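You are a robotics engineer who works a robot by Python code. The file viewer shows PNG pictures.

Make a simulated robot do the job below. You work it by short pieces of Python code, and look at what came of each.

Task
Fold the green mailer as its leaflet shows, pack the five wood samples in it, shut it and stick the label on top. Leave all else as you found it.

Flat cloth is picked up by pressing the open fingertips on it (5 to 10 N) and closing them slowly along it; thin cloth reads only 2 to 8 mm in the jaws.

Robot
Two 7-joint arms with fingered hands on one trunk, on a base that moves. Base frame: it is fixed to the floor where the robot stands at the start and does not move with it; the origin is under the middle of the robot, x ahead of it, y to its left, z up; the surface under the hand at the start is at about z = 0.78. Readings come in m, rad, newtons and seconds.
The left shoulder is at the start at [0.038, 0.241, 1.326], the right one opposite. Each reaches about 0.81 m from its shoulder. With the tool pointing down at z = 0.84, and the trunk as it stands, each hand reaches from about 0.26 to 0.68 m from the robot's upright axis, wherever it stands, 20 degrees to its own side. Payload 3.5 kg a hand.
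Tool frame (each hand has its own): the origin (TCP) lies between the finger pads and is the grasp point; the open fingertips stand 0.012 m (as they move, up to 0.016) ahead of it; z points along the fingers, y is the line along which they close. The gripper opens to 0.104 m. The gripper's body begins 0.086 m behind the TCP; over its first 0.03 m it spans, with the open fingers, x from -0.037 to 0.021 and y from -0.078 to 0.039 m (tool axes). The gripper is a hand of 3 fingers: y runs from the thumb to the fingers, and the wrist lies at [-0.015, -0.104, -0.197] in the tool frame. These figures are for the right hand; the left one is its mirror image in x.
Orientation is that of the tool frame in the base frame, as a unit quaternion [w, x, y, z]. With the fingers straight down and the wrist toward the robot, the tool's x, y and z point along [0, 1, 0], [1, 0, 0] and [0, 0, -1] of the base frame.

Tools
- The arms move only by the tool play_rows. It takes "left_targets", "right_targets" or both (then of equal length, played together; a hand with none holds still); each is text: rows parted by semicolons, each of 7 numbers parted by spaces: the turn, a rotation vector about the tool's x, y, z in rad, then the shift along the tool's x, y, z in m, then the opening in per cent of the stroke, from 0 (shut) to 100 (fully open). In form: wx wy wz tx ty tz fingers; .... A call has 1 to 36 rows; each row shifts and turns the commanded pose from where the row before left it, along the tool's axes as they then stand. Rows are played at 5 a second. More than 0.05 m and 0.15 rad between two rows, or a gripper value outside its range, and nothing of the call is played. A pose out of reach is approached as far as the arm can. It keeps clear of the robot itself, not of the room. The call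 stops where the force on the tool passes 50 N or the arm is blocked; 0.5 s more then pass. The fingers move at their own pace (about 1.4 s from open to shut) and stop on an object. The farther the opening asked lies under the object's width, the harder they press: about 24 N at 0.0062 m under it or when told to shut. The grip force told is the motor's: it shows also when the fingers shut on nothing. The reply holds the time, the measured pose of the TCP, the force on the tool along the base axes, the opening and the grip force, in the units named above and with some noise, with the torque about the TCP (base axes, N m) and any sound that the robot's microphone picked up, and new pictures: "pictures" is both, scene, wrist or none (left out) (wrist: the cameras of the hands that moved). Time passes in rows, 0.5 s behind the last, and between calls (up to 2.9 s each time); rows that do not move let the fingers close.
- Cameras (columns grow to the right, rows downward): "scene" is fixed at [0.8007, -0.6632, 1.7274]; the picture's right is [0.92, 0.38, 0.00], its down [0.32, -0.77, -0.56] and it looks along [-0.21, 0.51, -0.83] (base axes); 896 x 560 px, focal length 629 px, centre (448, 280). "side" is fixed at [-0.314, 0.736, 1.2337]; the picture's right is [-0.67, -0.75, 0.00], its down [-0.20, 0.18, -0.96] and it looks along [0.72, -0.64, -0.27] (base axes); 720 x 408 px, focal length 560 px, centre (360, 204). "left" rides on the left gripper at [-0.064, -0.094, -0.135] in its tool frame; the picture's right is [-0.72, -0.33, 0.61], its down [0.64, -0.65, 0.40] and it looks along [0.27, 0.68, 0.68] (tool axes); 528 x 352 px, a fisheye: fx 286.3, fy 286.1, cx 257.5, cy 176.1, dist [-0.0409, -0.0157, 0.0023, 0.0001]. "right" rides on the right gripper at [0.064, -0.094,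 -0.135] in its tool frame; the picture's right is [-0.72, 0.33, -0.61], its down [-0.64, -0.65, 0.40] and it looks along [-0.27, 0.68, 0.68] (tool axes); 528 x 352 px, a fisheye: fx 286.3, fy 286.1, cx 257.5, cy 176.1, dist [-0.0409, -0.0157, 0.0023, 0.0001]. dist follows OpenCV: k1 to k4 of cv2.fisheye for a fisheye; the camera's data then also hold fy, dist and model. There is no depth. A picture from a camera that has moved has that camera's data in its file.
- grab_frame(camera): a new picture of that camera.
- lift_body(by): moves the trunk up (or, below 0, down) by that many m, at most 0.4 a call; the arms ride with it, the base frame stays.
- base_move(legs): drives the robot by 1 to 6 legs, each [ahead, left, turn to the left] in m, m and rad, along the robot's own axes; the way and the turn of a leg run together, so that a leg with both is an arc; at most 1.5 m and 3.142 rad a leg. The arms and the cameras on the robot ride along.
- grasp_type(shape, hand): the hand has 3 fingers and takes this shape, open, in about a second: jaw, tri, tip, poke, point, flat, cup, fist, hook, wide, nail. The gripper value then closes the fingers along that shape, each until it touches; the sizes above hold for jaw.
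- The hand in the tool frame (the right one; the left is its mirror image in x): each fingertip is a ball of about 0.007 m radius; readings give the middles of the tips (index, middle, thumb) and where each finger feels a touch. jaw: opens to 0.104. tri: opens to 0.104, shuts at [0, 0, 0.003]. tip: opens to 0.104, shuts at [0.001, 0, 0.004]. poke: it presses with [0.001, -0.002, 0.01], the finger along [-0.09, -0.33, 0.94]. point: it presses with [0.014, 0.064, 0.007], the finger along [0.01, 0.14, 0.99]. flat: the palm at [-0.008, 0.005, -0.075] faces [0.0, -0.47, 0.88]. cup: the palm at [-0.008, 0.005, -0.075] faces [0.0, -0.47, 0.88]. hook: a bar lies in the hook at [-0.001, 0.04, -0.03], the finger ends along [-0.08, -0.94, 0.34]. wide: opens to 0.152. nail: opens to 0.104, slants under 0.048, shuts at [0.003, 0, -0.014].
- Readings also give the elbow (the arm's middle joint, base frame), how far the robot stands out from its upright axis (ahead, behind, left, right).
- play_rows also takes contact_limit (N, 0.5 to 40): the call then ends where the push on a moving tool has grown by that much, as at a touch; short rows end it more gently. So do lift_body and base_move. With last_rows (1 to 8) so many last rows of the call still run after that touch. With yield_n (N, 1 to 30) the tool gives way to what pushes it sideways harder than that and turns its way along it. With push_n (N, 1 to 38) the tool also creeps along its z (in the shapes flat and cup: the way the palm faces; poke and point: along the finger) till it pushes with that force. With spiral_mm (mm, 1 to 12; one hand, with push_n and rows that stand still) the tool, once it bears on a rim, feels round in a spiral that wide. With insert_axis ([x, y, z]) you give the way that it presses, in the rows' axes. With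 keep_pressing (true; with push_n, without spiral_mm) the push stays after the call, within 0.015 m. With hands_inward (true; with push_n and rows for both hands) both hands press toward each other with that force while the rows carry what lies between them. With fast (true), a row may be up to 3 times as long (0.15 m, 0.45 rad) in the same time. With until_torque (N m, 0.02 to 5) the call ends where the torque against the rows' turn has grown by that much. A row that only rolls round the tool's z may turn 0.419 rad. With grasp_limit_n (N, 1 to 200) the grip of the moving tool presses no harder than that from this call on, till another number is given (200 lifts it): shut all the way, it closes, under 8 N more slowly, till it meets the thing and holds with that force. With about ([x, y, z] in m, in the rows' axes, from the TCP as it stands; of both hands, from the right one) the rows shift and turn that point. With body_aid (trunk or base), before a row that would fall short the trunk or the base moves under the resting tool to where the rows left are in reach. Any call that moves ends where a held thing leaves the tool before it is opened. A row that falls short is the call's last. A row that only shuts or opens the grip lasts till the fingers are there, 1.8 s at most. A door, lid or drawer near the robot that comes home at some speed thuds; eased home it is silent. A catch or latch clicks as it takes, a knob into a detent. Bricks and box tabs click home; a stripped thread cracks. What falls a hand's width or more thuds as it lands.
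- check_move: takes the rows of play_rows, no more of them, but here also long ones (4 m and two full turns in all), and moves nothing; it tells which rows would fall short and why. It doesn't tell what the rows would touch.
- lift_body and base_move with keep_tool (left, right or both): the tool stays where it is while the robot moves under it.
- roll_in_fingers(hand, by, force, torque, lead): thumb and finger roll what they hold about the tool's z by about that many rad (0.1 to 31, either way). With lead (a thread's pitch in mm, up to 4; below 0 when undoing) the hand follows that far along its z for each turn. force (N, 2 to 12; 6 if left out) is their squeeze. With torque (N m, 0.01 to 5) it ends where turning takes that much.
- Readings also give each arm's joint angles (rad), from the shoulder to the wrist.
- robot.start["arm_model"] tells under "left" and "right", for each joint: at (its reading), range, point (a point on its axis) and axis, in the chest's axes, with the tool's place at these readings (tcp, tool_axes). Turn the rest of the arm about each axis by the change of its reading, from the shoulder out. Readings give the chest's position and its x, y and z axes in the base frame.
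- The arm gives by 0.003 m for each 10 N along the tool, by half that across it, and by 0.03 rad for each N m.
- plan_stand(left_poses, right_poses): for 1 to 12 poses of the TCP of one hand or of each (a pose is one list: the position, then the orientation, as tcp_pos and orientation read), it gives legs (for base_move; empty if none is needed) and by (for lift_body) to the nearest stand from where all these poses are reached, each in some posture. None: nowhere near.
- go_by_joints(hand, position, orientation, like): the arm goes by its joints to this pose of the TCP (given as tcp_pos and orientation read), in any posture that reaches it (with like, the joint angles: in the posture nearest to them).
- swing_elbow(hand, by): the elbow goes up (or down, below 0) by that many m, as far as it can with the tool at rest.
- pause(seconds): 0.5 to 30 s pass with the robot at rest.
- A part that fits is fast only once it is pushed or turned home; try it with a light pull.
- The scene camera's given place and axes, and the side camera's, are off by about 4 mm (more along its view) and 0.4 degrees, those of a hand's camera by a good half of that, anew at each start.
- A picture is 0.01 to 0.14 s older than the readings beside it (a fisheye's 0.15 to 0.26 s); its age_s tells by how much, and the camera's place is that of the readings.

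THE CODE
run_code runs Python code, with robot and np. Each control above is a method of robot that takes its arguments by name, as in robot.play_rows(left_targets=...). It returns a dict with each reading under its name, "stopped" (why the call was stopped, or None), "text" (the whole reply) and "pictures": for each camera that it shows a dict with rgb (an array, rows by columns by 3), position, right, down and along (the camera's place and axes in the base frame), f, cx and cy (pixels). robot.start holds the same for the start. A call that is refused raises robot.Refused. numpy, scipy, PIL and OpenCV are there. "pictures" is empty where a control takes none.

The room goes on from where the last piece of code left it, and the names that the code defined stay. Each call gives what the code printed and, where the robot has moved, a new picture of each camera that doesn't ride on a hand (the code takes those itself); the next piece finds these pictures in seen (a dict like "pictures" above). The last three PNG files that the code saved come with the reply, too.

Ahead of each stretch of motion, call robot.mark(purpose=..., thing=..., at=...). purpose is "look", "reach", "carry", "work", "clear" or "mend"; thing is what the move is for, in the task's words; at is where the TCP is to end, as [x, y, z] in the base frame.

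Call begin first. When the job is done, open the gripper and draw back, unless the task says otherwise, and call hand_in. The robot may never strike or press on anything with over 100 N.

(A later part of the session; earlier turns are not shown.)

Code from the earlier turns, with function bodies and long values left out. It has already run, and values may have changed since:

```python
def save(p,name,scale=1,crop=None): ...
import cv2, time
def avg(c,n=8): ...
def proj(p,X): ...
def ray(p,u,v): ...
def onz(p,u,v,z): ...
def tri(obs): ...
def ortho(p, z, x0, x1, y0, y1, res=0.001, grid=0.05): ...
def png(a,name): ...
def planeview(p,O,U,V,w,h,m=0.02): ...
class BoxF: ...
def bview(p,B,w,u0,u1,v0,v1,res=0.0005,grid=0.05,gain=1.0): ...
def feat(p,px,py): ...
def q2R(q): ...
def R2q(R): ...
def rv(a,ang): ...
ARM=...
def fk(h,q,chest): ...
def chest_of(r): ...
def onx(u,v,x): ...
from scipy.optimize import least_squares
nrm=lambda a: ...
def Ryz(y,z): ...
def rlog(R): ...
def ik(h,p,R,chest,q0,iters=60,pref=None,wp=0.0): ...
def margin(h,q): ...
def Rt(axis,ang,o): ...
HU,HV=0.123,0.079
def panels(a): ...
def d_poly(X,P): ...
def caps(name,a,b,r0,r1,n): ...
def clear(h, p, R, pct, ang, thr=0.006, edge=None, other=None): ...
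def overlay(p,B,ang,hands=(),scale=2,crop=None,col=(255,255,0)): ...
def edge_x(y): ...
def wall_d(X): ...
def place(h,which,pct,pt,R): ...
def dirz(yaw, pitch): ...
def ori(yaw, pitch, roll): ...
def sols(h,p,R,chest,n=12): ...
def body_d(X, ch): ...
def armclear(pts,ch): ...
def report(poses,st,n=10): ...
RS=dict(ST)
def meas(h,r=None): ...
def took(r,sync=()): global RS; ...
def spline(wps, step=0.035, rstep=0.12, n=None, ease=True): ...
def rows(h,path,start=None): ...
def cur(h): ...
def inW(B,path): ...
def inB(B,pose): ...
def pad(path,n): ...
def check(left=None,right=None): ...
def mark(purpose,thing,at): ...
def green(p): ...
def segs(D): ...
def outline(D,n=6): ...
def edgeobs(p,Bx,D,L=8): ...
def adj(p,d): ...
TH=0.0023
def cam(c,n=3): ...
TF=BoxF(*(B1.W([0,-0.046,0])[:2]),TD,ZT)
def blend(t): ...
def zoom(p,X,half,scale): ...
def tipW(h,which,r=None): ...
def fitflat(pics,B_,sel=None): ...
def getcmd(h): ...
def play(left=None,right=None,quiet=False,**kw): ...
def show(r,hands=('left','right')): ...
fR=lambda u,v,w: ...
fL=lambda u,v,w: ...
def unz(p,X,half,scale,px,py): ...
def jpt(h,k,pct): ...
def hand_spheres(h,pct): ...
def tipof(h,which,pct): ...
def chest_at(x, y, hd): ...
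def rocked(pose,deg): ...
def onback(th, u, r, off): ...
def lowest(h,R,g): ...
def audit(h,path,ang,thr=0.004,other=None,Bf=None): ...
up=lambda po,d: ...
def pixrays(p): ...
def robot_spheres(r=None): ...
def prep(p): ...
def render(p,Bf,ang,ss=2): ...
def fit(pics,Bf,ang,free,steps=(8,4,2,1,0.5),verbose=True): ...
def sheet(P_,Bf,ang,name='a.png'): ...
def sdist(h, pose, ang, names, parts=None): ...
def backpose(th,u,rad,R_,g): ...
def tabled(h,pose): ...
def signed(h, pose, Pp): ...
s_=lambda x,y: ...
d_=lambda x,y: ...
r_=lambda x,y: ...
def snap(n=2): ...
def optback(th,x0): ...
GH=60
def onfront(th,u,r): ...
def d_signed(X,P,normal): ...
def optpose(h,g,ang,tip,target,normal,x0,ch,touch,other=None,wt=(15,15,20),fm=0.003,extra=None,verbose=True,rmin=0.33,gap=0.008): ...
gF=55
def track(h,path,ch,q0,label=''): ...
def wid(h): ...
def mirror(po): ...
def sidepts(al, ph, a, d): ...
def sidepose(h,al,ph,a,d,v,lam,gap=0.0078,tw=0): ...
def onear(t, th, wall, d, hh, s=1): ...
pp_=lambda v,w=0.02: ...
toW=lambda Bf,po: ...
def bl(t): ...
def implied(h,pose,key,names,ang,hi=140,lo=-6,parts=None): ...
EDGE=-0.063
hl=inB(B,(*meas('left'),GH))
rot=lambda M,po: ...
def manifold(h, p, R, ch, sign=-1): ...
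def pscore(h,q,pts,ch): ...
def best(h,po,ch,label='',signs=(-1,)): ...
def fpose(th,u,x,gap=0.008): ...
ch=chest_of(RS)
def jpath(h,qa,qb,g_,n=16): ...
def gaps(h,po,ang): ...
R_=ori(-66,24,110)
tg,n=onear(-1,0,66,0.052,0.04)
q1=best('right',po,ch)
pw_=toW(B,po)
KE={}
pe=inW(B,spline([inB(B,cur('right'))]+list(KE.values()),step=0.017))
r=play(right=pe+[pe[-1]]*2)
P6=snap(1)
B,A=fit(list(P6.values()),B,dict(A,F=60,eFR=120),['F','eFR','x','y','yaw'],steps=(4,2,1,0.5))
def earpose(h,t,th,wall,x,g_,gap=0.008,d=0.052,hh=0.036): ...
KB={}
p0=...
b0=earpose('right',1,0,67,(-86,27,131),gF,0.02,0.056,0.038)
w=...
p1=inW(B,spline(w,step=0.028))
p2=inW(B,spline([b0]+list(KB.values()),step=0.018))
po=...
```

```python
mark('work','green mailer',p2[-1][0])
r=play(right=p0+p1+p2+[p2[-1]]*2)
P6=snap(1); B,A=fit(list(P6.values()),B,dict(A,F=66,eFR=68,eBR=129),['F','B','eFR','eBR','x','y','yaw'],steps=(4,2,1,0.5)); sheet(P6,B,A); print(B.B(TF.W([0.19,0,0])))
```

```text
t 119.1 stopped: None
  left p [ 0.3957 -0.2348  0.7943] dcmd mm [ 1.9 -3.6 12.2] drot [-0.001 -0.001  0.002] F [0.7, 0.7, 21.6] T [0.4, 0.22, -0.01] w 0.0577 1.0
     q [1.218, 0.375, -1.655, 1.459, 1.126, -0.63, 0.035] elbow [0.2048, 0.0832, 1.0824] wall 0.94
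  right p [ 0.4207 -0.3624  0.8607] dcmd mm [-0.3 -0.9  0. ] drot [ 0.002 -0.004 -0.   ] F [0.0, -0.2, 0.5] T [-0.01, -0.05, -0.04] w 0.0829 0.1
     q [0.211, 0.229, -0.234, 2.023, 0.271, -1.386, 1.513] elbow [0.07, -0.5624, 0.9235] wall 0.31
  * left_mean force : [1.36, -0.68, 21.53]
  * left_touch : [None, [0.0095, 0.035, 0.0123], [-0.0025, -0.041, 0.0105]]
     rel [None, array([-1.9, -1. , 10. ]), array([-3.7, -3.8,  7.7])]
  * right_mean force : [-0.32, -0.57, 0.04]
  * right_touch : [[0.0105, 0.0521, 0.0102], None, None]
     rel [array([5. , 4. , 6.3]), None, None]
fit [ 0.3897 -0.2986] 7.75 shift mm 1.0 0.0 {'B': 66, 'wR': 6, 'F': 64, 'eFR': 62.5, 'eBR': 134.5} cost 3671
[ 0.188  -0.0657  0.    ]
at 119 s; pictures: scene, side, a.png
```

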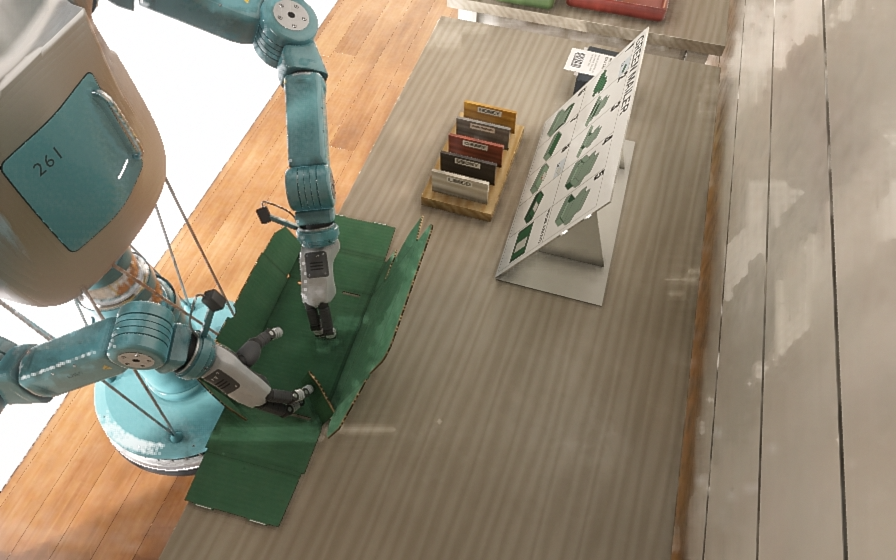

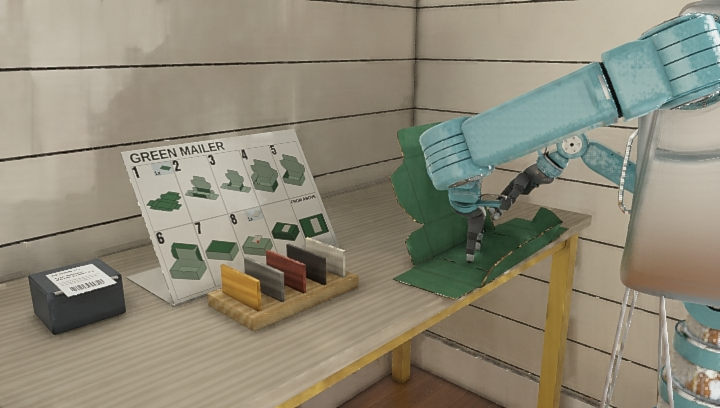

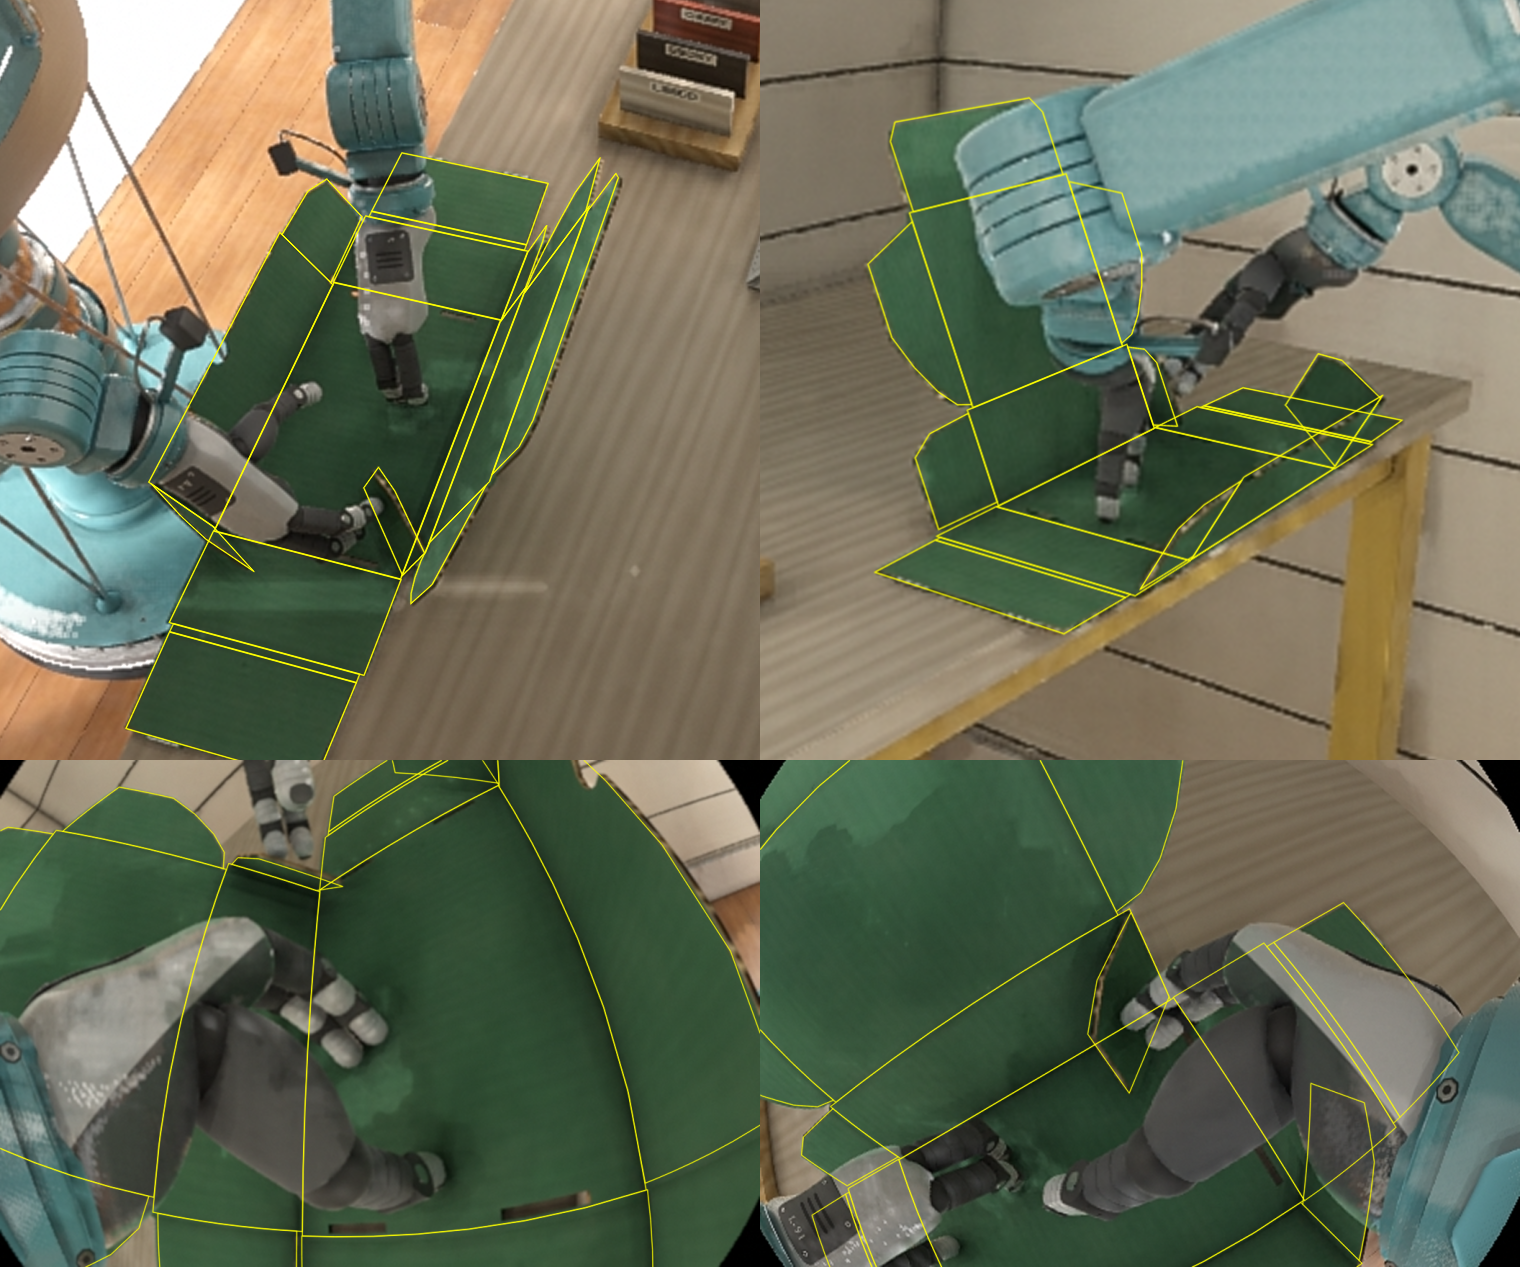

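```python
def edge_v(u): 
    a,b=B.B(TF.W([-0.3,0,0])),B.B(TF.W([0.3,0,0])); return a[1]+(b[1]-a[1])*(u-a[0])/(b[0]-a[0])
def d_table(X):
    e=edge_v(X[:,0]); return np.hypot(np.maximum(e-X[:,1],0),np.maximum(X[:,2],0))+np.minimum(np.maximum(e-X[:,1],X[:,2]),0)
def tabled(h,pose):
    N,C,r=hand_spheres(h,pose[2]); return (d_table(pose[0]+C@pose[1].T)-r).min()
def sideang(h,al,ph,walls=(65,66)):
    n='R' if h=='right' else 'L'; e=float(np.interp(al,[44,60,75,90],[63,76,84,90])); k=np.clip((ph-40)/60,0,1)
    a={'F':walls[0]+k*max(82-walls[0],0),'B':walls[1]+k*max(82-walls[1],0),'wR':6,'eF'+n:e,'eB'+n:e,'o'+n:al,'i'+n:ph}
    return a
def optside(h,al,ph,qprev,gprev,other,ch,outer='th',vt=None,a_rng=(0.015,0.04),d_rng=(0.028,0.06),gw=1.0,need=(1,1),base={},verbose=True,q_init=None,walls=(65,66),tipin=None):
    s=1 if h=='right' else -1; n='R' if s>0 else 'L'; ang=dict(base,**sideang(h,al,ph,walls)); Pn=panels(ang)
    e=lambda t:np.array([s*np.cos(np.radians(t)),0,np.sin(np.radians(t))])
    T=np.array([s*HU,0,0.001])+0.077*e(al); T2=T+0.0065*e(al+ph/2); nA,nC=e(al-90),e(al+ph-90)
    N,_,r=hand_spheres(h,50); N=np.array(N); isth=np.isin(N,['th2','th3']); isf=np.isin(N,['idx3','mid3','idx2','mid2'])
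    mA,mC=(isth,isf) if outer=='th' else (isf,isth); tA,tC=('th','fing') if outer=='th' else ('fing','th')
    dig=np.array([x[:3] in('idx','mid','th2','th3') for x in N]); tips=np.isin(N,['idx3','mid3','th3'])
    N2,C2,r2=hand_spheres('left' if s>0 else 'right',other[2]); Y=(other[0]+C2@other[1].T)[::2]; r2=r2[::2]
    lim=ARM[h]['rng']; hinge=lambda x:np.maximum(x,0)
    def parts(x):
        p,R,pts,_=fk(h,x[:7],ch); pb,Rb=B.B(p),B.R.T@R; g_=x[7]*100
        return pb,Rb,g_,pts,pb+hand_spheres(h,g_)[1]@Rb.T
    def res(x):
        pb,Rb,g_,pts,X=parts(x); R_=[]
        for k,Pp in Pn.items():
            if k[-1] in 'RL' and k[-1]!=n: continue
            d=d_poly(X,Pp); mg=np.where(dig,0.004,0.012)
            if k in('o'+n,'i'+n):
                m,nn,nd=(mA,nA,need[0]) if k[0]=='o' else (mC,nC,need[1])
                d=np.where(m,d_signed(X,Pp,nn),d); gap=(d-r-TH/2)[m].min()
                R_.append((gap if nd else min(gap-0.002,0))*2500); mg=np.where(m,np.where(tips|(al<30),-0.001,0.002),mg)
            elif k[0]=='e' or k[0]=='b': mg=np.where(dig,0.001,0.008)
            R_+=list(hinge(mg-(d-r-TH/2))*600)
        R_+=list(hinge(0.004-(d_table(X)-r))*1200)
        R_.append(np.linalg.norm(hinge(0.025-(np.linalg.norm(X[::2,None]-Y[None],axis=2)-r[::2,None]-r2[None])))*200)
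        R_.append(np.linalg.norm(hinge(0.05-(body_d(B.W(X),ch)-r)))*150)
        PA,PC=pb+Rb@tipof(h,tA,g_),pb+Rb@tipof(h,tC,g_); a=-(PA-T)@e(al); d=(PC-T2)@e(al+ph)
        R_+=[hinge(a_rng[0]-a)*500,hinge(a-a_rng[1])*500,hinge(d_rng[0]-d)*500,hinge(d-d_rng[1])*500]
        lo,hi=vt
        R_+=[hinge(lo-PA[1])*500,hinge(PA[1]-hi)*300,hinge(lo-0.004-PC[1])*500*(1 if need[1] or al>10 else 0.2),hinge(PC[1]-hi-0.02)*300,(PA[1]-PC[1])*(40 if ph>140 else 5)*(3 if ph>170 else 1)]
        q=x[:7]; R_+=list(hinge(np.array([.3,.35,.5,.25,.75,.3,.6])-margin(h,q))*8)+[hinge(q[5]+0.55)*8]
        R_+=[hinge(0.07-armclear(pts,ch))*60,hinge(0.21-wall_d(pts[3]))*40,hinge(0.9-pts[3][2])*40]
        R_+=list((q-qprev)*np.array([1.2,1.2,1.2,1.2,1,1,1]))+[(x[7]-gprev/100)*6*gw]
        return np.array(R_)
    x0=np.r_[qprev if q_init is None else q_init,gprev/100]
    so=least_squares(res,x0,bounds=(np.r_[lim[:,0]-0.01,0],np.r_[lim[:,1]+0.01,1.0001]),diff_step=None,x_scale=0.1,max_nfev=45)
    pb,Rb,g_,pts,X=parts(so.x); PA,PC=pb+Rb@tipof(h,tA,g_),pb+Rb@tipof(h,tC,g_)
    if verbose: print((al,ph),'c %.1f'%so.cost,'g %.0f'%g_,so.x[:7].round(2),'a %.3f d %.3f v %.3f %.3f'%(-(PA-T)@e(al),(PC-T2)@e(al+ph),PA[1],PC[1]),'z',Rb[:,2].round(2),'y',Rb[:,1].round(2),[c for c in clear(h,pb,Rb,g_,ang,0.002,edge=edge_v(s*0.18),other=other)])
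    return (pb,Rb,g_),so.x[:7]
ch=chest_of(RS); hl=inB(B,(*meas('left'),GH))
R_=ori(-25,25,85); po=(place('right','th',50,[0.172,-0.074,-0.012],R_),R_,50); q=best('right',po,ch,'start')
KS=[];QS=[]; g_=50; t=time.time()
for al,ph,vt,need in [(0,0,(-0.0755,-0.07),(1,0)),(20,0,(-0.068,-0.05),(1,0)),(45,0,(-0.06,-0.02),(1,0)),(70,0,(-0.055,0),(1,0)),(87,10,(-0.05,0.01),(1,1)),(89,50,(-0.045,0.02),(1,1)),(89,90,(-0.04,0.02),(1,1)),(89,125,(-0.03,0.02),(1,1)),(89,155,(-0.02,0.02),(1,1)),(90,177,(-0.01,0.01),(1,1))]:
    po,q=optside('right',al,ph,q,g_,hl,ch,vt=vt,need=need,gw=1 if ph<100 else 0.2); g_=po[2]; KS.append(po); QS.append(q)
print(time.time()-t)
```

```text
start -1 [-0.37  0.01  0.13  1.78 -1.25 -0.08  2.57] margin 0.41 body 0.04 wall 0.36 elbow [-0.11 -0.52  0.94]
(0, 0) c 1.3 g 51 [-0.39  0.1   0.06  1.91  0.01 -0.64  2.48] a 0.015 d 0.029 v -0.076 -0.081 z [-0.3   0.91 -0.28] y [ 0.58 -0.06 -0.81] ['th3-oR 0']
(20, 0) c 13.7 g 67 [-0.37  0.07  0.04  1.98 -0.26 -0.77  2.54] a 0.015 d 0.027 v -0.069 -0.081 z [-0.22  0.9  -0.37] y [ 0.72 -0.11 -0.69] ['th3-oR -0']
(45, 0) c 47.6 g 70 [-0.33  0.09 -0.16  2.02 -0.85 -1.02  2.71] a 0.015 d 0.027 v -0.061 -0.080 z [ 0.    0.89 -0.45] y [ 0.93 -0.16 -0.32] ['th2-oR 0', 'th2-bR 1']
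(70, 0) c 0.9 g 72 [-0.32  0.33 -0.22  2.03 -1.02 -0.7   2.41] a 0.024 d 0.028 v -0.055 -0.009 z [-0.24  0.84 -0.48] y [0.9  0.38 0.2 ] ['th2-oR 0', 'th2-bR 1']
(87, 10) c 3.2 g 58 [-0.21  0.71 -0.43  1.98 -1.84 -0.45  2.45] a 0.019 d 0.057 v -0.050 0.007 z [-0.28  0.8  -0.53] y [-0.02  0.55  0.84] ['th2-oR 0', 'th2-bR 1', 'idx3-iR 0']
(89, 50) c 4.3 g 30 [-0.14  0.81 -0.56  1.92 -2.16 -0.48  2.44] a 0.015 d 0.028 v -0.046 -0.020 z [-0.22  0.84 -0.5 ] y [-0.4   0.39  0.83] ['th3-oR 0', 'idx3-iR 0']
(89, 90) c 4.7 g 37 [ 0.35  0.9  -1.27  1.55 -2.27 -1.09  2.36] a 0.040 d 0.028 v -0.040 -0.038 z [-0.28  0.94 -0.2 ] y [-0.58  0.    0.82] ['th3-oR 0', 'idx3-iR 0']
(89, 125) c 5.4 g 27 [ 0.56  1.01 -1.45  1.67 -2.15 -0.82  2.22] a 0.040 d 0.027 v -0.024 -0.019 z [-0.26  0.89 -0.37] y [-0.76  0.04  0.64] ['th3-oR -0', 'idx3-iR 0']
(89, 155) c 6.8 g 16 [ 1.05  1.05 -1.91  1.7  -2.12 -0.67  2.38] a 0.040 d 0.027 v -0.011 -0.009 z [-0.32  0.77 -0.55] y [-0.86  0.01  0.51] ['th3-oR -0', 'mid3-iR -0']
(90, 177) c 5.5 g 9 [ 1.28  1.   -2.13  1.7  -1.96 -0.57  2.36] a 0.040 d 0.028 v 0.011 0.014 z [-0.27  0.72 -0.64] y [-0.9   0.04  0.43] ['th3-oR -0', 'mid3-iR 0']
45.912134647369385
at 119 s; pictures: none, as the robot has not moved
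```

```python
import inspect, time
P=snap(1)
sheet(P,B,A)
```

```text
at 119 s; pictures: a.png
```

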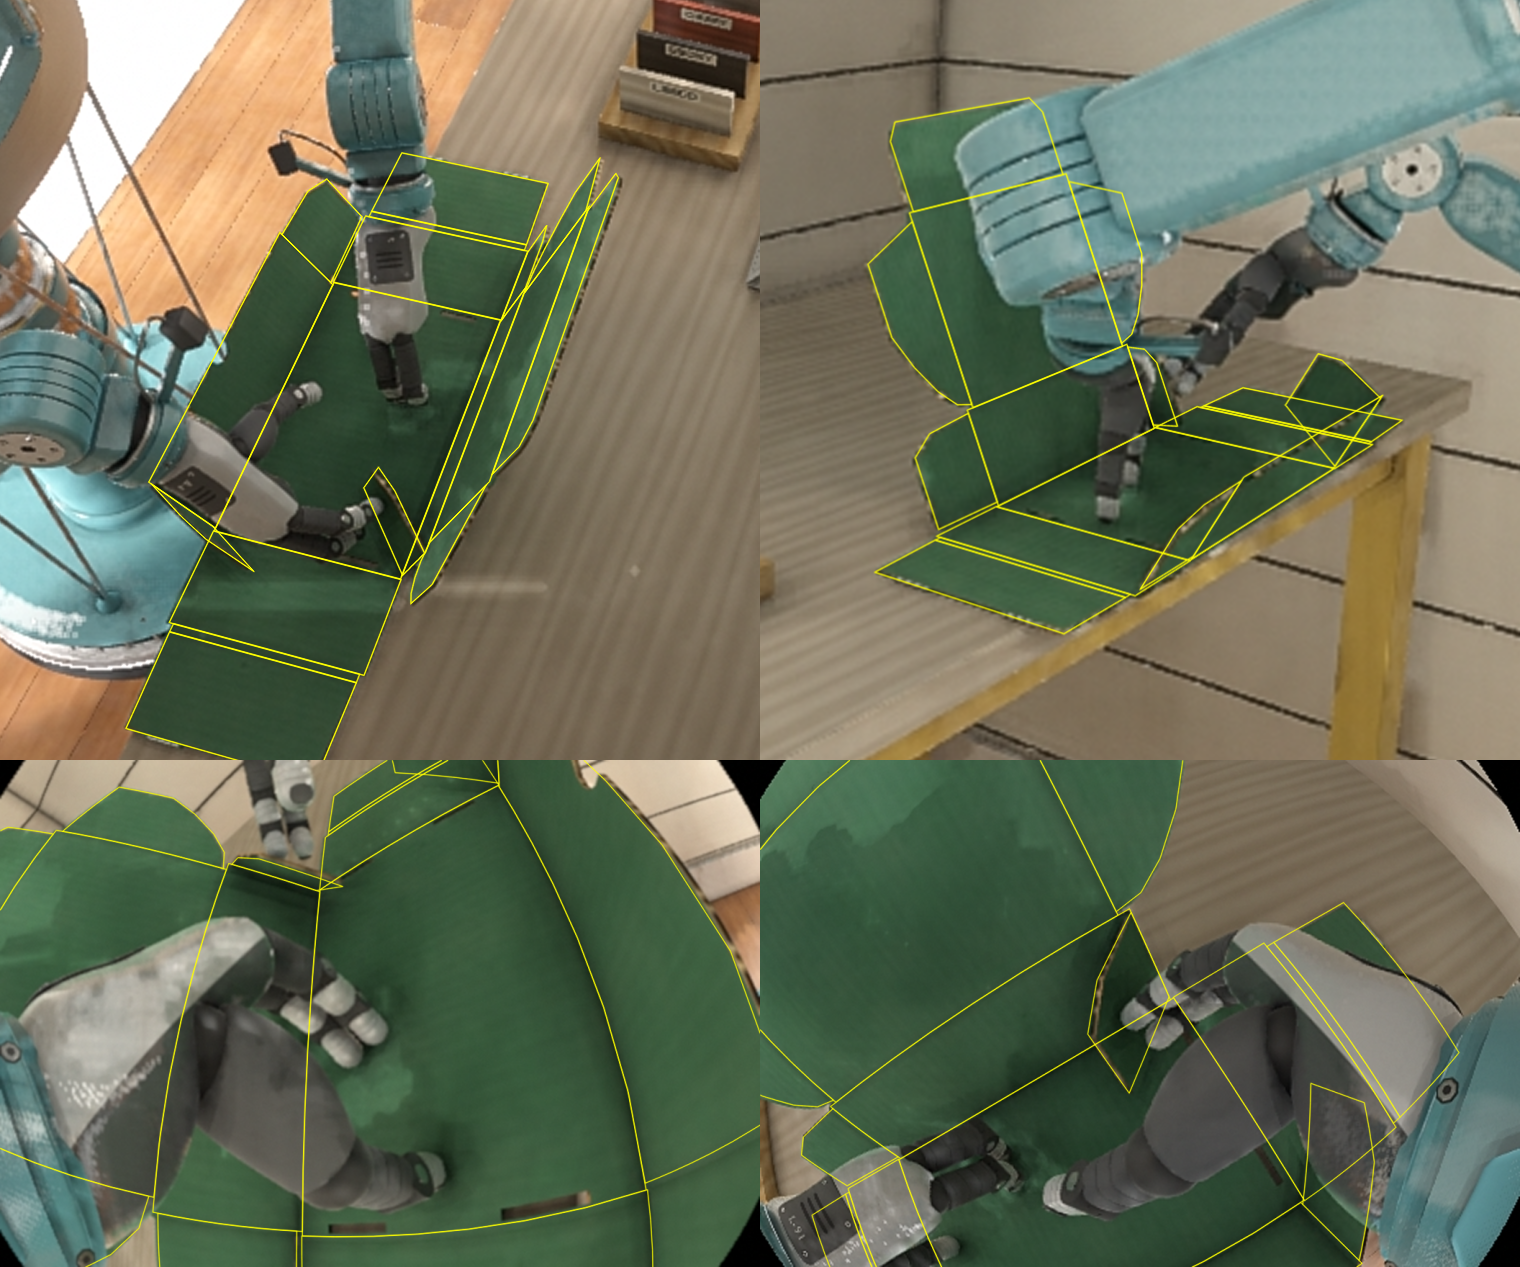

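```python
ch=chest_of(RS)
def sols(h,po,ch):
    p,R,_=toW(B,po); out=[]
    for sg in (-1,1):
        for q0 in ([0.4,0.4,-0.6,1.7,0.5,sg*1.0,-1.5],[0.0,0.5,-0.2,1.7,2.0,sg*1.0,-2],[0.3,0.5,-0.5,1.7,-1.5,sg*1.0,1.5],[0.3,0.5,-0.5,1.7,-1,sg*1.0,0.5]):
            q,e,pts=ik(h,p,R,ch,q0,60)
            if e<1e-3 and q[5]*sg>0: break
        else: continue
        m=manifold(h,p,R,ch,sg)
        if m:
            q,pts=max(m,key=lambda t:pscore(h,*t,ch)); out.append((sg,q,pts))
    return out
for yaw in (0,-25,-50):
  for pitch in (15,30):
    for roll in (-30,-60,-90):
        R_=ori(yaw,pitch,roll); po=(place('right','mid',20,[0.185,-0.077,-0.008],R_),R_,20)
        for sg,q,pts in sols('right',po,ch):
            print((yaw,pitch,roll),sg,q.round(2),'m %.2f body %.2f wall %.2f ez %.2f'%(margin('right',q).min(),armclear(pts,ch),wall_d(pts[3]),pts[3][2]))
print('final')
for pitch in (50,65,80):
    R_=ori(0,pitch,-90); po=(np.array([0.12,-0.01,0.04]),R_,6)
    for sg,q,pts in sols('right',po,ch):
        print(pitch,sg,q.round(2),'m %.2f body %.2f wall %.2f ez %.2f'%(margin('right',q).min(),armclear(pts,ch),wall_d(pts[3]),pts[3][2]))
```

```text
(0, 15, -30) -1 [-0.15 -0.08  0.5   1.15  2.32 -1.3  -2.99] m 0.02 body 0.03 wall 0.38 ez 0.92
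(0, 15, -30) 1 [-0.18  0.43 -0.36  1.15  0.22  1.13 -0.41] m 0.83 body 0.15 wall 0.25 ez 0.94
(0, 15, -60) -1 [ 0.66  0.9  -2.01  1.36 -1.83 -1.38  1.86] m 0.55 body 0.22 wall 0.15 ez 1.03
(0, 15, -60) 1 [-0.28  0.48 -0.15  1.36 -0.25  0.9  -0.45] m 0.87 body 0.17 wall 0.23 ez 0.96
(0, 15, -90) -1 [ 0.78  1.1  -1.99  1.62 -1.88 -0.94  1.42] m 0.58 body 0.22 wall 0.11 ez 1.08
(0, 15, -90) 1 [-0.37  0.49  0.02  1.62 -0.88  0.68 -0.27] m 0.78 body 0.17 wall 0.22 ez 0.97
(0, 30, -30) -1 [-0.34 -0.    0.32  1.52  2.28 -0.86 -2.74] m 0.26 body 0.04 wall 0.36 ez 0.93
(0, 30, -30) 1 [-0.35  0.54 -0.31  1.52  0.33  0.7  -0.4 ] m 0.81 body 0.16 wall 0.22 ez 0.97
(0, 30, -60) -1 [-0.32  0.09  0.37  1.63  1.86 -0.96 -2.72] m 0.28 body 0.07 wall 0.33 ez 0.93
(0, 30, -60) 1 [-0.39  0.49 -0.04  1.63 -0.61  0.59  0.05] m 0.76 body 0.17 wall 0.23 ez 0.97
(0, 30, -90) -1 [-0.35  0.37  0.19  1.79  1.61 -0.83 -2.69] m 0.31 body 0.15 wall 0.25 ez 0.95
(0, 30, -90) 1 [-0.36  0.42  0.16  1.79 -1.49  0.78  0.45] m 0.72 body 0.16 wall 0.24 ez 0.96
(-25, 15, -30) -1 [ 0.12  0.07  0.72  0.84  1.88 -1.75 -2.76] m 0.24 body 0.08 wall 0.33 ez 0.92
(-25, 15, -30) 1 [ 0.05  0.54 -0.44  0.84 -0.1   1.43 -0.01] m 0.58 body 0.17 wall 0.23 ez 0.95
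(-25, 15, -60) -1 [ 0.77  0.85 -2.07  1.01 -2.26 -1.46  2.3 ] m 0.49 body 0.25 wall 0.16 ez 1.04
(-25, 15, -60) 1 [-0.    0.5  -0.06  1.01 -0.72  1.39 -0.09] m 0.61 body 0.17 wall 0.23 ez 0.95
(-25, 15, -90) -1 [ 0.95  1.04 -2.09  1.3  -2.5  -1.05  1.97] m 0.36 body 0.28 wall 0.12 ez 1.09
(-25, 15, -90) 1 [-0.07  0.49  0.13  1.3  -1.17  1.32 -0.17] m 0.68 body 0.17 wall 0.22 ez 0.95
(-25, 30, -30) -1 [-0.13  0.17  0.41  1.28  2.03 -1.32 -2.49] m 0.51 body 0.10 wall 0.31 ez 0.92
(-25, 30, -30) 1 [-0.2   0.49 -0.04  1.28 -0.56  1.06  0.39] m 0.89 body 0.17 wall 0.23 ez 0.95
(-25, 30, -60) -1 [-0.02  0.17  0.53  1.33  1.65 -1.56 -2.7 ] m 0.31 body 0.10 wall 0.30 ez 0.92
(-25, 30, -60) 1 [-0.12  0.46  0.14  1.33 -1.06  1.24  0.35] m 0.77 body 0.17 wall 0.23 ez 0.95
(-25, 30, -90) -1 [-0.05  0.37  0.3   1.49  1.58 -1.45 -2.89] m 0.11 body 0.15 wall 0.25 ez 0.94
(-25, 30, -90) 1 [-0.08  0.49  0.17  1.49 -1.43  1.32  0.24] m 0.69 body 0.18 wall 0.22 ez 0.95
(-50, 15, -90) -1 [ 1.11  0.74 -2.43  0.78 -2.62 -1.52  2.15] m 0.13 body 0.24 wall 0.18 ez 1.07
(-50, 15, -90) 1 [ 0.95  0.82 -1.95  0.78  0.15  1.47 -0.84] m 0.54 body 0.25 wall 0.17 ez 1.06
(-50, 30, -30) -1 [ 0.19  0.51 -0.05  0.81  2.23 -1.62 -2.61] m 0.39 body 0.18 wall 0.22 ez 0.95
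(-50, 30, -30) 1 [ 0.23  0.63 -0.38  0.81 -0.59  1.52  0.42] m 0.49 body 0.20 wall 0.20 ez 0.97
(-50, 30, -60) -1 [ 0.31  0.42  0.23  0.84  1.67 -1.85 -2.89] m 0.11 body 0.16 wall 0.24 ez 0.95
(-50, 30, -60) 1 [ 0.41  0.76 -0.68  0.84 -0.65  1.52  0.06] m 0.49 body 0.23 wall 0.18 ez 1.00
(-50, 30, -90) -1 [ 1.36  0.82 -2.56  1.09 -2.75 -1.22  2.35] m 0.01 body 0.26 wall 0.16 ez 1.12
(-50, 30, -90) 1 [ 0.35  0.75 -0.42  1.09 -1.12  1.51 -0.07] m 0.50 body 0.23 wall 0.17 ez 1.00
final
50 -1 [ 0.09  0.53 -0.21  1.94  1.02 -0.98 -1.59] m 0.57 body 0.16 wall 0.22 ez 0.95
50 1 [ 0.07  0.44 -0.13  1.94 -2.14  1.06  1.49] m 0.57 body 0.14 wall 0.24 ez 0.94
65 -1 [ 0.26  0.5  -0.23  1.84  1.05 -1.27 -1.42] m 0.67 body 0.16 wall 0.23 ez 0.95
65 1 [ 0.27  0.52 -0.25  1.84 -2.08  1.25  1.73] m 0.67 body 0.17 wall 0.23 ez 0.96
80 -1 [ 0.47  0.52 -0.36  1.66  1.17 -1.43 -1.27] m 0.58 body 0.18 wall 0.23 ez 0.98
80 1 [ 0.48  0.54 -0.38  1.66 -1.95  1.41  1.88] m 0.59 body 0.18 wall 0.22 ez 0.98
at 119 s; pictures: none, as the robot has not moved
```

```python
_hs0=globals().get('_hs0',hand_spheres)
def hand_spheres(h,pct):
    N,C,r=_hs0(h,pct); ex=[]
    for k,nm,s in (('idx','idx3',1),('mid','mid3',1),('th','th3',-1)):
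        ex.append(tipof(h,k,pct)+[0,s*0.001,0.0055])
    return list(N)+['idx3','mid3','th3'],np.r_[C,ex],np.r_[r,[0.004]*3]
for k in ['iP','iD','idx','mP','mD','mid','tm','tI','th']: print(k,jpt('right',k,37).round(4),jpt('right',k,6).round(4))
print([round(edge_v(u),4) for u in (-0.2,0,0.15,0.19,0.25)], EDGE)
```

```text
iP [ 0.0131  0.0352 -0.0411] [ 0.0122  0.0275 -0.0402]
iD [ 0.0101  0.0364 -0.0161] [ 0.0092  0.021  -0.0152]
idx [0.0062 0.0346 0.0032] [0.006  0.0115 0.0039]
mP [-0.0099  0.051  -0.0412] [-0.0108  0.0401 -0.0385]
mD [-0.0094  0.0452 -0.0156] [-0.0107  0.0266 -0.0143]
mid [-0.011   0.0351  0.0042] [-0.011   0.0116  0.004 ]
tm [ 0.005  -0.0401 -0.0531] [ 0.005  -0.0333 -0.0522]
tI [ 0.0051 -0.0399 -0.0215] [ 0.0042 -0.0241 -0.0211]
th [ 0.     -0.0353  0.0025] [ 0.     -0.0124  0.0029]
[np.float64(-0.0495), np.float64(-0.0578), np.float64(-0.0641), np.float64(-0.0658), np.float64(-0.0683)] -0.063
at 119 s; pictures: none, as the robot has not moved
```

```python
def opt2(h,al,ph,g_,qref,other,ch,need,vt,r_rng=(0.06,0.15),a_rng=(0.015,0.04),d_rng=(0.03,0.06),q_init=None,base={},walls=(65,66),sgn=1,verbose=True,yt=None,wq=1.0):
    s=1 if h=='right' else -1; n='R' if s>0 else 'L'; ang=dict(base,**sideang(h,al,ph,walls)); Pn=panels(ang)
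    e=lambda t:np.array([s*np.cos(np.radians(t)),0,np.sin(np.radians(t))])
    H0=np.array([s*HU,0,0.001]); T=H0+0.077*e(al); T2=T+0.0065*e(al+ph/2); nA,nC=e(al-90),e(al+ph-90)
    N,C,r=hand_spheres(h,g_); N=np.array(N); isth=np.isin(N,['th2','th3']); isf=np.isin(N,['idx3','mid3','idx2','mid2'])
    dig=np.array([x[:3] in('idx','mid','th2','th3') for x in N]); tips=np.isin(N,['idx3','mid3','th3'])
    N2,C2,r2=hand_spheres('left' if s>0 else 'right',other[2]); Y=(other[0]+C2@other[1].T)[::2]; r2=r2[::2]
    lim=ARM[h]['rng']; hinge=lambda x:np.maximum(x,0)
    def parts(x):
        p,R,pts,_=fk(h,x,ch); pb,Rb=B.B(p),B.R.T@R
        return pb,Rb,pts,pb+C@Rb.T
    def res(x):
        pb,Rb,pts,X=parts(x); R_=[]; gf=[]
        for k,Pp in Pn.items():
            if k[-1] in 'RL' and k[-1]!=n: continue
            d=d_poly(X,Pp); mg=np.where(dig,0.004,0.012)
            if k in('o'+n,'i'+n,'b'+n):
                nn=nA if k[0]=='o' else nC if k[0]=='i' else e(al+ph/2-90)
                m=isf|isth if ph<20 else (isth if k[0]=='o' else isf if k[0]=='i' else np.zeros(len(N),bool))
                d=np.where(m,d_signed(X,Pp,nn),d); gp=d-r-TH/2
                if ph<20 or k[0]=='i': gf.append(gp[isf&tips].min())
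                if k[0]=='o' and need: R_.append(gp[isth&tips].min()*2500)
                mg=np.where(m,np.where(tips&(isf|bool(need)),-0.001,0.002),mg)
            elif k[0]=='e': mg=np.where(dig,0.001,0.008)
            R_+=list(hinge(mg-(d-r-TH/2))*600)
        R_.append(min(gf)*2500)
        R_+=list(hinge(np.where(isf,0.002,0.006)-(d_table(X)-r))*1500)
        R_.append(np.linalg.norm(hinge(0.025-(np.linalg.norm(X[::2,None]-Y[None],axis=2)-r[::2,None]-r2[None])))*200)
        R_.append(np.linalg.norm(hinge(0.05-(body_d(B.W(X),ch)-r)))*150)
        PA,PC=pb+Rb@tipof(h,'th',g_),pb+Rb@tipof(h,'fing',g_); a=-(PA-T)@e(al); d=(PC-T2)@e(al+ph); rr=(PC-H0)@e(al)
        if need: R_+=[hinge(a_rng[0]-a)*500,hinge(a-a_rng[1])*500,hinge(-0.055-PA[1])*500,(PA[1]-PC[1])*np.interp(ph,[45,120,170],[3,40,120])]
        if ph<20: R_+=[hinge(r_rng[0]-rr)*500,hinge(rr-r_rng[1])*500]
        else: R_+=[hinge(d_rng[0]-d)*500,hinge(d-d_rng[1])*500]
        lead=min([pb+Rb@tipof(h,k,g_) for k in('idx','mid')],key=lambda t:t@nC)
        R_+=[hinge(vt[0]-lead[1])*800,hinge(lead[1]-vt[1])*300]
        if yt is not None: R_+=list((Rb[:,1]-np.array(yt)*[s,1,1])*8)
        R_+=list(hinge(np.array([.3,.35,.5,.25,.7,.45,.6])-margin(h,x))*8)+[hinge(0.7-sgn*x[5])*8,hinge(0.9-x[3])*5]
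        R_+=[hinge(0.07-armclear(pts,ch))*60,hinge(0.21-wall_d(pts[3]))*40,hinge(0.9-pts[3][2])*40]
        R_+=list((x-qref)*np.array([1.2,1.2,1.2,1.2,1,1,1])*1.5*wq)
        return np.array(R_)
    so=least_squares(res,qref if q_init is None else q_init,bounds=(lim[:,0]-0.01,lim[:,1]+0.01),x_scale=0.1,max_nfev=40)
    pb,Rb,pts,X=parts(so.x); PA,PC=pb+Rb@tipof(h,'th',g_),pb+Rb@tipof(h,'fing',g_)
    if verbose: print((al,ph),'c %.1f'%so.cost,so.x.round(2),'r %.3f a %.3f d %.3f v %.3f %.3f'%((PC-H0)@e(al),-(PA-T)@e(al),(PC-T2)@e(al+ph),PA[1],PC[1]),'z',Rb[:,2].round(2),'y',Rb[:,1].round(2),[c for c in clear(h,pb,Rb,g_,ang,0.002,edge=edge_v(s*0.18),other=other)])
    return (pb,Rb,g_),so.x
oth=inB(B,meas('left')+(60,))
G0=38
KEYS=[(0,0,0,(-0.0765,-0.06),dict(r_rng=(0.05,0.068))),(12,0,0,(-0.075,-0.06),dict(r_rng=(0.055,0.072))),(25,0,0,(-0.069,-0.055),dict(r_rng=(0.065,0.10))),(42,2,0,(-0.06,-0.045),dict(r_rng=(0.09,0.12))),(62,4,0,(-0.05,-0.03),dict(r_rng=(0.11,0.13))),(82,10,0,(-0.04,-0.02),dict(r_rng=(0.118,0.132))),
      (90,28,0,(-0.035,-0.01),dict(d_rng=(0.038,0.05))),(90,55,1,(-0.03,-0.005),dict(d_rng=(0.04,0.055))),(90,88,1,(-0.025,0.0),dict(d_rng=(0.04,0.058))),(90,120,1,(-0.02,0.0),dict(d_rng=(0.045,0.062),a_rng=(0.022,0.04)))]
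t0=time.time()
def seed(h,R_,pt,g_,q0):
    p,R,_=toW(B,(place(h,'fing',g_,pt,R_),R_,g_)); return ik(h,p,R,ch,q0,80)[0]
QS=[];KS=[]; q=np.array([-0.3,0.48,0.05,1.5,-0.75,0.8,0.2])
for (al,ph,nd,vt,kw),o in zip(KEYS,[(-8,28,-60),(-9,29,-58),(-12,30,-55),(-16,31,-50),(-22,32,-45),(-28,33,-35),(-30,33,-30),(-28,33,-35),(-20,40,-58),(-8,50,-80)]):
    A_,nA,C_,nC=sidepts(al,ph,0.02,np.interp(al,[0,12,25,42,62],[-0.022,-0.018,0.0,0.025,0.045]))
    C_=C_+nC*0.009; q=seed('right',ori(*o),[C_[0],vt[0],C_[1]],G0,q)
    k,q=opt2('right',al,ph,G0,q,oth,ch,nd,vt,**kw); KS.append(k); QS.append(q)
print(time.time()-t0)
```

```text
(0, 0) c 0.0 [-0.31  0.49  0.04  1.47 -0.76  0.85  0.16] r 0.061 a -0.047 d -0.023 v -0.092 -0.081 z [-0.12  0.86 -0.49] y [-0.89  0.13  0.43] ['mid3-oR 0']
(12, 0) c 0.3 [-0.25  0.56  0.03  1.46 -0.84  0.94  0.46] r 0.055 a -0.028 d -0.029 v -0.092 -0.081 z [-0.26  0.76 -0.59] y [-0.84  0.11  0.52] ['mid3-oR -0', 'mid3-table 2']
(25, 0) c 0.1 [-0.33  0.54  0.17  1.54 -0.81  0.91  0.32] r 0.100 a -0.066 d 0.017 v -0.084 -0.074 z [-0.13  0.87 -0.48] y [-0.89  0.12  0.45] ['mid3-iR 0']
(42, 2) c 1.3 [-0.31  0.54  0.25  1.61 -0.86  0.98  0.21] r 0.120 a -0.076 d 0.036 v -0.064 -0.064 z [-0.13  0.93 -0.33] y [-0.94 -0.02  0.33] ['mid2-iR -0']
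(62, 4) c 0.4 [-0.12  0.54  0.15  1.47 -0.71  1.15  0.95] r 0.130 a -0.016 d 0.046 v -0.056 -0.044 z [-0.56  0.69 -0.46] y [-0.51  0.14  0.85] ['idx3-iR 0']
(82, 10) c 0.0 [-0.24  0.54  0.12  1.83 -0.94  0.79  0.98] r 0.130 a -0.008 d 0.045 v -0.047 -0.033 z [-0.38  0.76 -0.53] y [-0.68  0.16  0.71] ['idx3-iR -0']
(90, 28) c 0.0 [-0.21  0.54  0.03  1.87 -0.98  0.72  0.99] r 0.130 a -0.002 d 0.045 v -0.041 -0.029 z [-0.39  0.76 -0.53] y [-0.69  0.13  0.71] ['idx3-iR 0']
(90, 55) c 0.0 [-0.19  0.46 -0.02  1.81 -0.93  0.7   1.06] r 0.119 a 0.015 d 0.044 v -0.043 -0.024 z [-0.46  0.72 -0.53] y [-0.55  0.23  0.8 ] ['th3-oR 0', 'idx3-iR -0']
(90, 88) c 0.1 [-0.03  0.58 -0.15  1.87 -1.4   0.69  1.18] r 0.097 a 0.015 d 0.051 v -0.013 -0.008 z [-0.31  0.72 -0.62] y [-0.88  0.03  0.48] ['th3-oR -0', 'idx3-iR -0']
(90, 120) c 0.2 [ 0.21  0.6  -0.31  1.94 -1.99  1.05  1.68] r 0.061 a 0.022 d 0.060 v -0.012 -0.013 z [-0.09  0.55 -0.83] y [-1.   -0.05  0.08] ['th3-oR 0', 'idx3-iR 0']
38.11994957923889
at 119 s; pictures: none, as the robot has not moved
```

```python
for it in range(2):
    for i in range(1,len(KEYS)-1):
        al,ph,nd,vt,kw=KEYS[i]
        KS[i],QS[i]=opt2('right',al,ph,G0,(QS[i-1]+QS[i+1])/2,oth,ch,nd,vt,q_init=QS[i],verbose=it==1,**kw)
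getcmd('right'); c0=inB(B,cur('right')); print(c0[0],[B.B(tipW('right',k)).round(3) for k in('idx','mid','th')])
```

```text
(12, 0) c 0.2 [-0.22  0.55  0.05  1.44 -0.91  1.    0.43] r 0.055 a -0.032 d -0.029 v -0.086 -0.081 z [-0.28  0.77 -0.57] y [-0.88  0.03  0.47] ['mid3-oR -0', 'mid3-table 2']
(25, 0) c 0.1 [-0.29  0.46  0.22  1.46 -0.8   1.02  0.32] r 0.100 a -0.059 d 0.016 v -0.084 -0.074 z [-0.16  0.88 -0.45] y [-0.83  0.12  0.54] ['mid3-iR -0']
(42, 2) c 1.2 [-0.19  0.53  0.24  1.41 -0.8   1.2   0.32] r 0.120 a -0.062 d 0.036 v -0.061 -0.064 z [-0.29  0.89 -0.35] y [-0.85 -0.08  0.52] ['mid2-iR -0']
(62, 4) c 0.1 [-0.1   0.51  0.15  1.42 -0.68  1.21  0.73] r 0.130 a -0.019 d 0.046 v -0.047 -0.044 z [-0.52  0.77 -0.37] y [-0.57  0.01  0.82] ['idx3-iR 0']
(82, 10) c 0.0 [-0.15  0.53  0.08  1.64 -0.82  0.97  0.87] r 0.118 a 0.008 d 0.033 v -0.042 -0.034 z [-0.48  0.74 -0.47] y [-0.64  0.08  0.77] ['idx3-iR 0']
(90, 28) c 0.0 [-0.14  0.49  0.03  1.74 -0.91  0.83  1.02] r 0.124 a 0.010 d 0.038 v -0.033 -0.019 z [-0.47  0.72 -0.51] y [-0.6   0.16  0.78] ['idx3-iR -0']
(90, 55) c 0.1 [-0.08  0.45 -0.    1.73 -1.05  0.83  1.27] r 0.119 a 0.015 d 0.044 v -0.029 -0.009 z [-0.54  0.63 -0.57] y [-0.55  0.25  0.8 ] ['th3-oR 0', 'idx3-iR -0']
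(90, 88) c 0.0 [ 0.08  0.56 -0.11  1.82 -1.5   0.96  1.44] r 0.096 a 0.015 d 0.051 v -0.020 -0.015 z [-0.38  0.55 -0.74] y [-0.88  0.04  0.48] ['th3-oR -0', 'idx3-iR -0']
[0.0664 0.0219 0.0813] [array([0.094, 0.058, 0.061]), array([0.099, 0.045, 0.05 ]), array([ 0.033, -0.008,  0.102])]
at 119 s; pictures: scene, side
```

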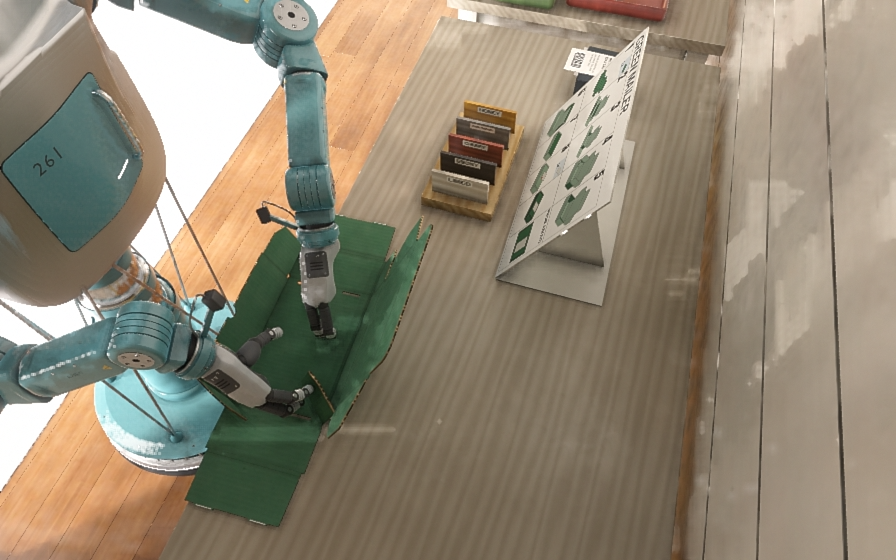

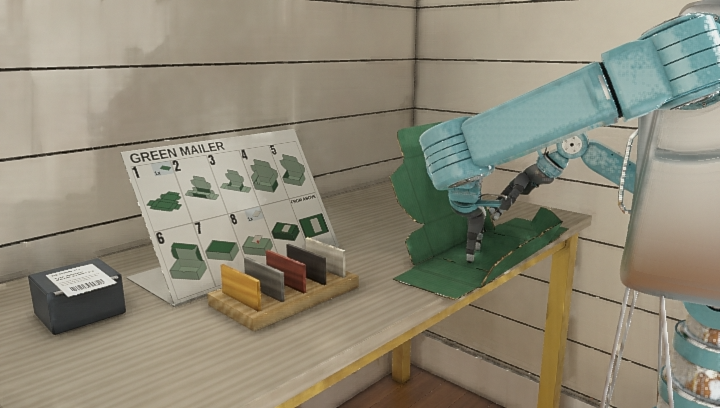

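```python
EDGE=edge_v(0.15)
A1=dict(A,eBR=66)
def mincl(h,po,ang,other=None,skip=()):
    N,C,r=hand_spheres(h,po[2]); X=po[0]+C@po[1].T; out=[]
    for k,Pp in panels(ang).items():
        if k in skip: continue
        d=d_poly(X,Pp)-r-TH/2; i=d.argmin(); out.append((d[i],N[i]+'-'+k))
    d=d_table(X)-r; i=d.argmin(); out.append((d[i],N[i]+'-table'))
    if other is not None:
        N2,C2,r2=hand_spheres('left' if h=='right' else 'right',other[2]); Y=other[0]+C2@other[1].T
        D=np.linalg.norm(X[:,None]-Y[None],axis=2)-r[:,None]-r2[None]; out.append((D.min(),'other'))
    out.sort(); return ' '.join('%s %.0f'%(n,d*1e3) for d,n in out[:3])
W=[]
for th,x,g_ in [(112,(-62,41,118),55),(90,(-52,40,108),55),(72,(-42,38,98),55)]:
    po=earpose('right',1,th,66,x,g_); W.append(po); print(th,po[0].round(3),mincl('right',po,dict(A,eBR=th),oth))
W.append((np.array([0.185,-0.045,0.125]),ori(-25,36,75),44)); print(mincl('right',W[-1],A1,oth))
W.append((np.array([0.215,-0.135,0.105]),ori(-15,38,45),G0)); print(mincl('right',W[-1],A1,oth))
qr=np.array(RS['right_joint angles'])
path=spline([cur('right')]+inW(B,W)); print(len(path))
for po in path[::2]: print(inB(B,po)[0].round(3),mincl('right',inB(B,po),A1,oth,skip=('eBR',)))
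qa=track('right',path,ch,qr)
pre=(KS[0][0]+[0,-0.035,-0.012],KS[0][1],G0); qb,e,pts=ik('right',*toW(B,pre)[:2],ch,QS[0]); print(qb.round(2),e,pre[0])
for t in np.linspace(0,1,11):
    p,R,pts,_=fk('right',qa+(qb-qa)*t,ch); po=inB(B,(p,R,G0)); X=p+hand_spheres('right',G0)[1]@R.T
    print('%.1f'%t,po[0].round(3),mincl('right',po,A1,oth),'body %.2f wall %.2f'%(body_d(X,ch).min(),wall_d(pts[3])))
```

```text
112 [0.08  0.015 0.076] idx3-eBR -1 palm-eFR 30 mid3-floor 39
90 [0.096 0.016 0.071] idx3-eBR 0 palm-eFR 21 mid3-oR 38
72 [0.109 0.022 0.062] idx2-eBR 0 palm-eFR 12 flange-F 33
th3-eFR 23 th3-F 65 idx3-eBR 91
th3-F 77 th3-eFR 78 th3-oR 101
13
[0.074 0.017 0.078] palm-eFR 34 mid3-floor 39 idx3-B 40
[0.093 0.015 0.072] palm-eFR 23 mid3-oR 38 mid3-floor 39
[0.112 0.021 0.063] palm-eFR 13 flange-F 33 mid3-oR 38
[ 0.163 -0.019  0.11 ] th3-eFR 26 th2-F 67 mid3-oR 94
[ 0.196 -0.065  0.125] th3-eFR 28 th3-F 59 th3-oR 101
[ 0.21  -0.103  0.119] th3-eFR 57 th3-F 63 th3-oR 99
[ 0.215 -0.135  0.105] th3-F 77 th3-eFR 78 th3-oR 101
 err 0.000 margin 0.14 wall 0.22 body 0.08 elbow z 0.92 q [-0.77  0.15  0.13  2.31 -1.26 -0.16  2.08]
[-0.39  0.46  0.08  1.46 -0.74  0.91  0.09] 5.861660303387415e-05 [ 0.2149 -0.125  -0.045 ]
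0.0 [ 0.215 -0.135  0.105] th3-F 77 th3-eFR 78 th3-oR 101 body 0.08 wall 0.32
0.1 [ 0.202 -0.133  0.073] idx3-eFR 67 th3-F 75 th3-oR 81 body 0.08 wall 0.31
0.2 [ 0.192 -0.133  0.045] idx3-eFR 53 mid3-oR 55 mid3-iR 56 body 0.09 wall 0.30
0.3 [ 0.185 -0.133  0.021] mid3-oR 33 mid3-bR 35 mid3-iR 37 body 0.11 wall 0.29
0.4 [ 0.181 -0.134  0.   ] mid3-oR 18 mid3-bR 25 mid3-iR 29 body 0.13 wall 0.28
0.5 [ 0.181 -0.135 -0.017] mid3-oR 14 mid3-bR 28 mid3-table 30 body 0.16 wall 0.27
0.6 [ 0.183 -0.134 -0.03 ] mid3-oR 19 mid3-table 32 mid3-bR 33 body 0.18 wall 0.26
0.7 [ 0.187 -0.133 -0.04 ] mid3-oR 25 mid3-table 33 mid3-bR 38 body 0.20 wall 0.26
0.8 [ 0.194 -0.131 -0.045] mid3-oR 30 mid3-table 35 mid3-bR 40 body 0.22 wall 0.25
0.9 [ 0.203 -0.128 -0.047] mid3-oR 32 mid3-table 36 mid3-bR 40 body 0.22 wall 0.24
1.0 [ 0.215 -0.125 -0.045] mid3-oR 32 mid3-table 37 mid3-bR 37 body 0.23 wall 0.23
at 119 s; pictures: none, as the robot has not moved
```

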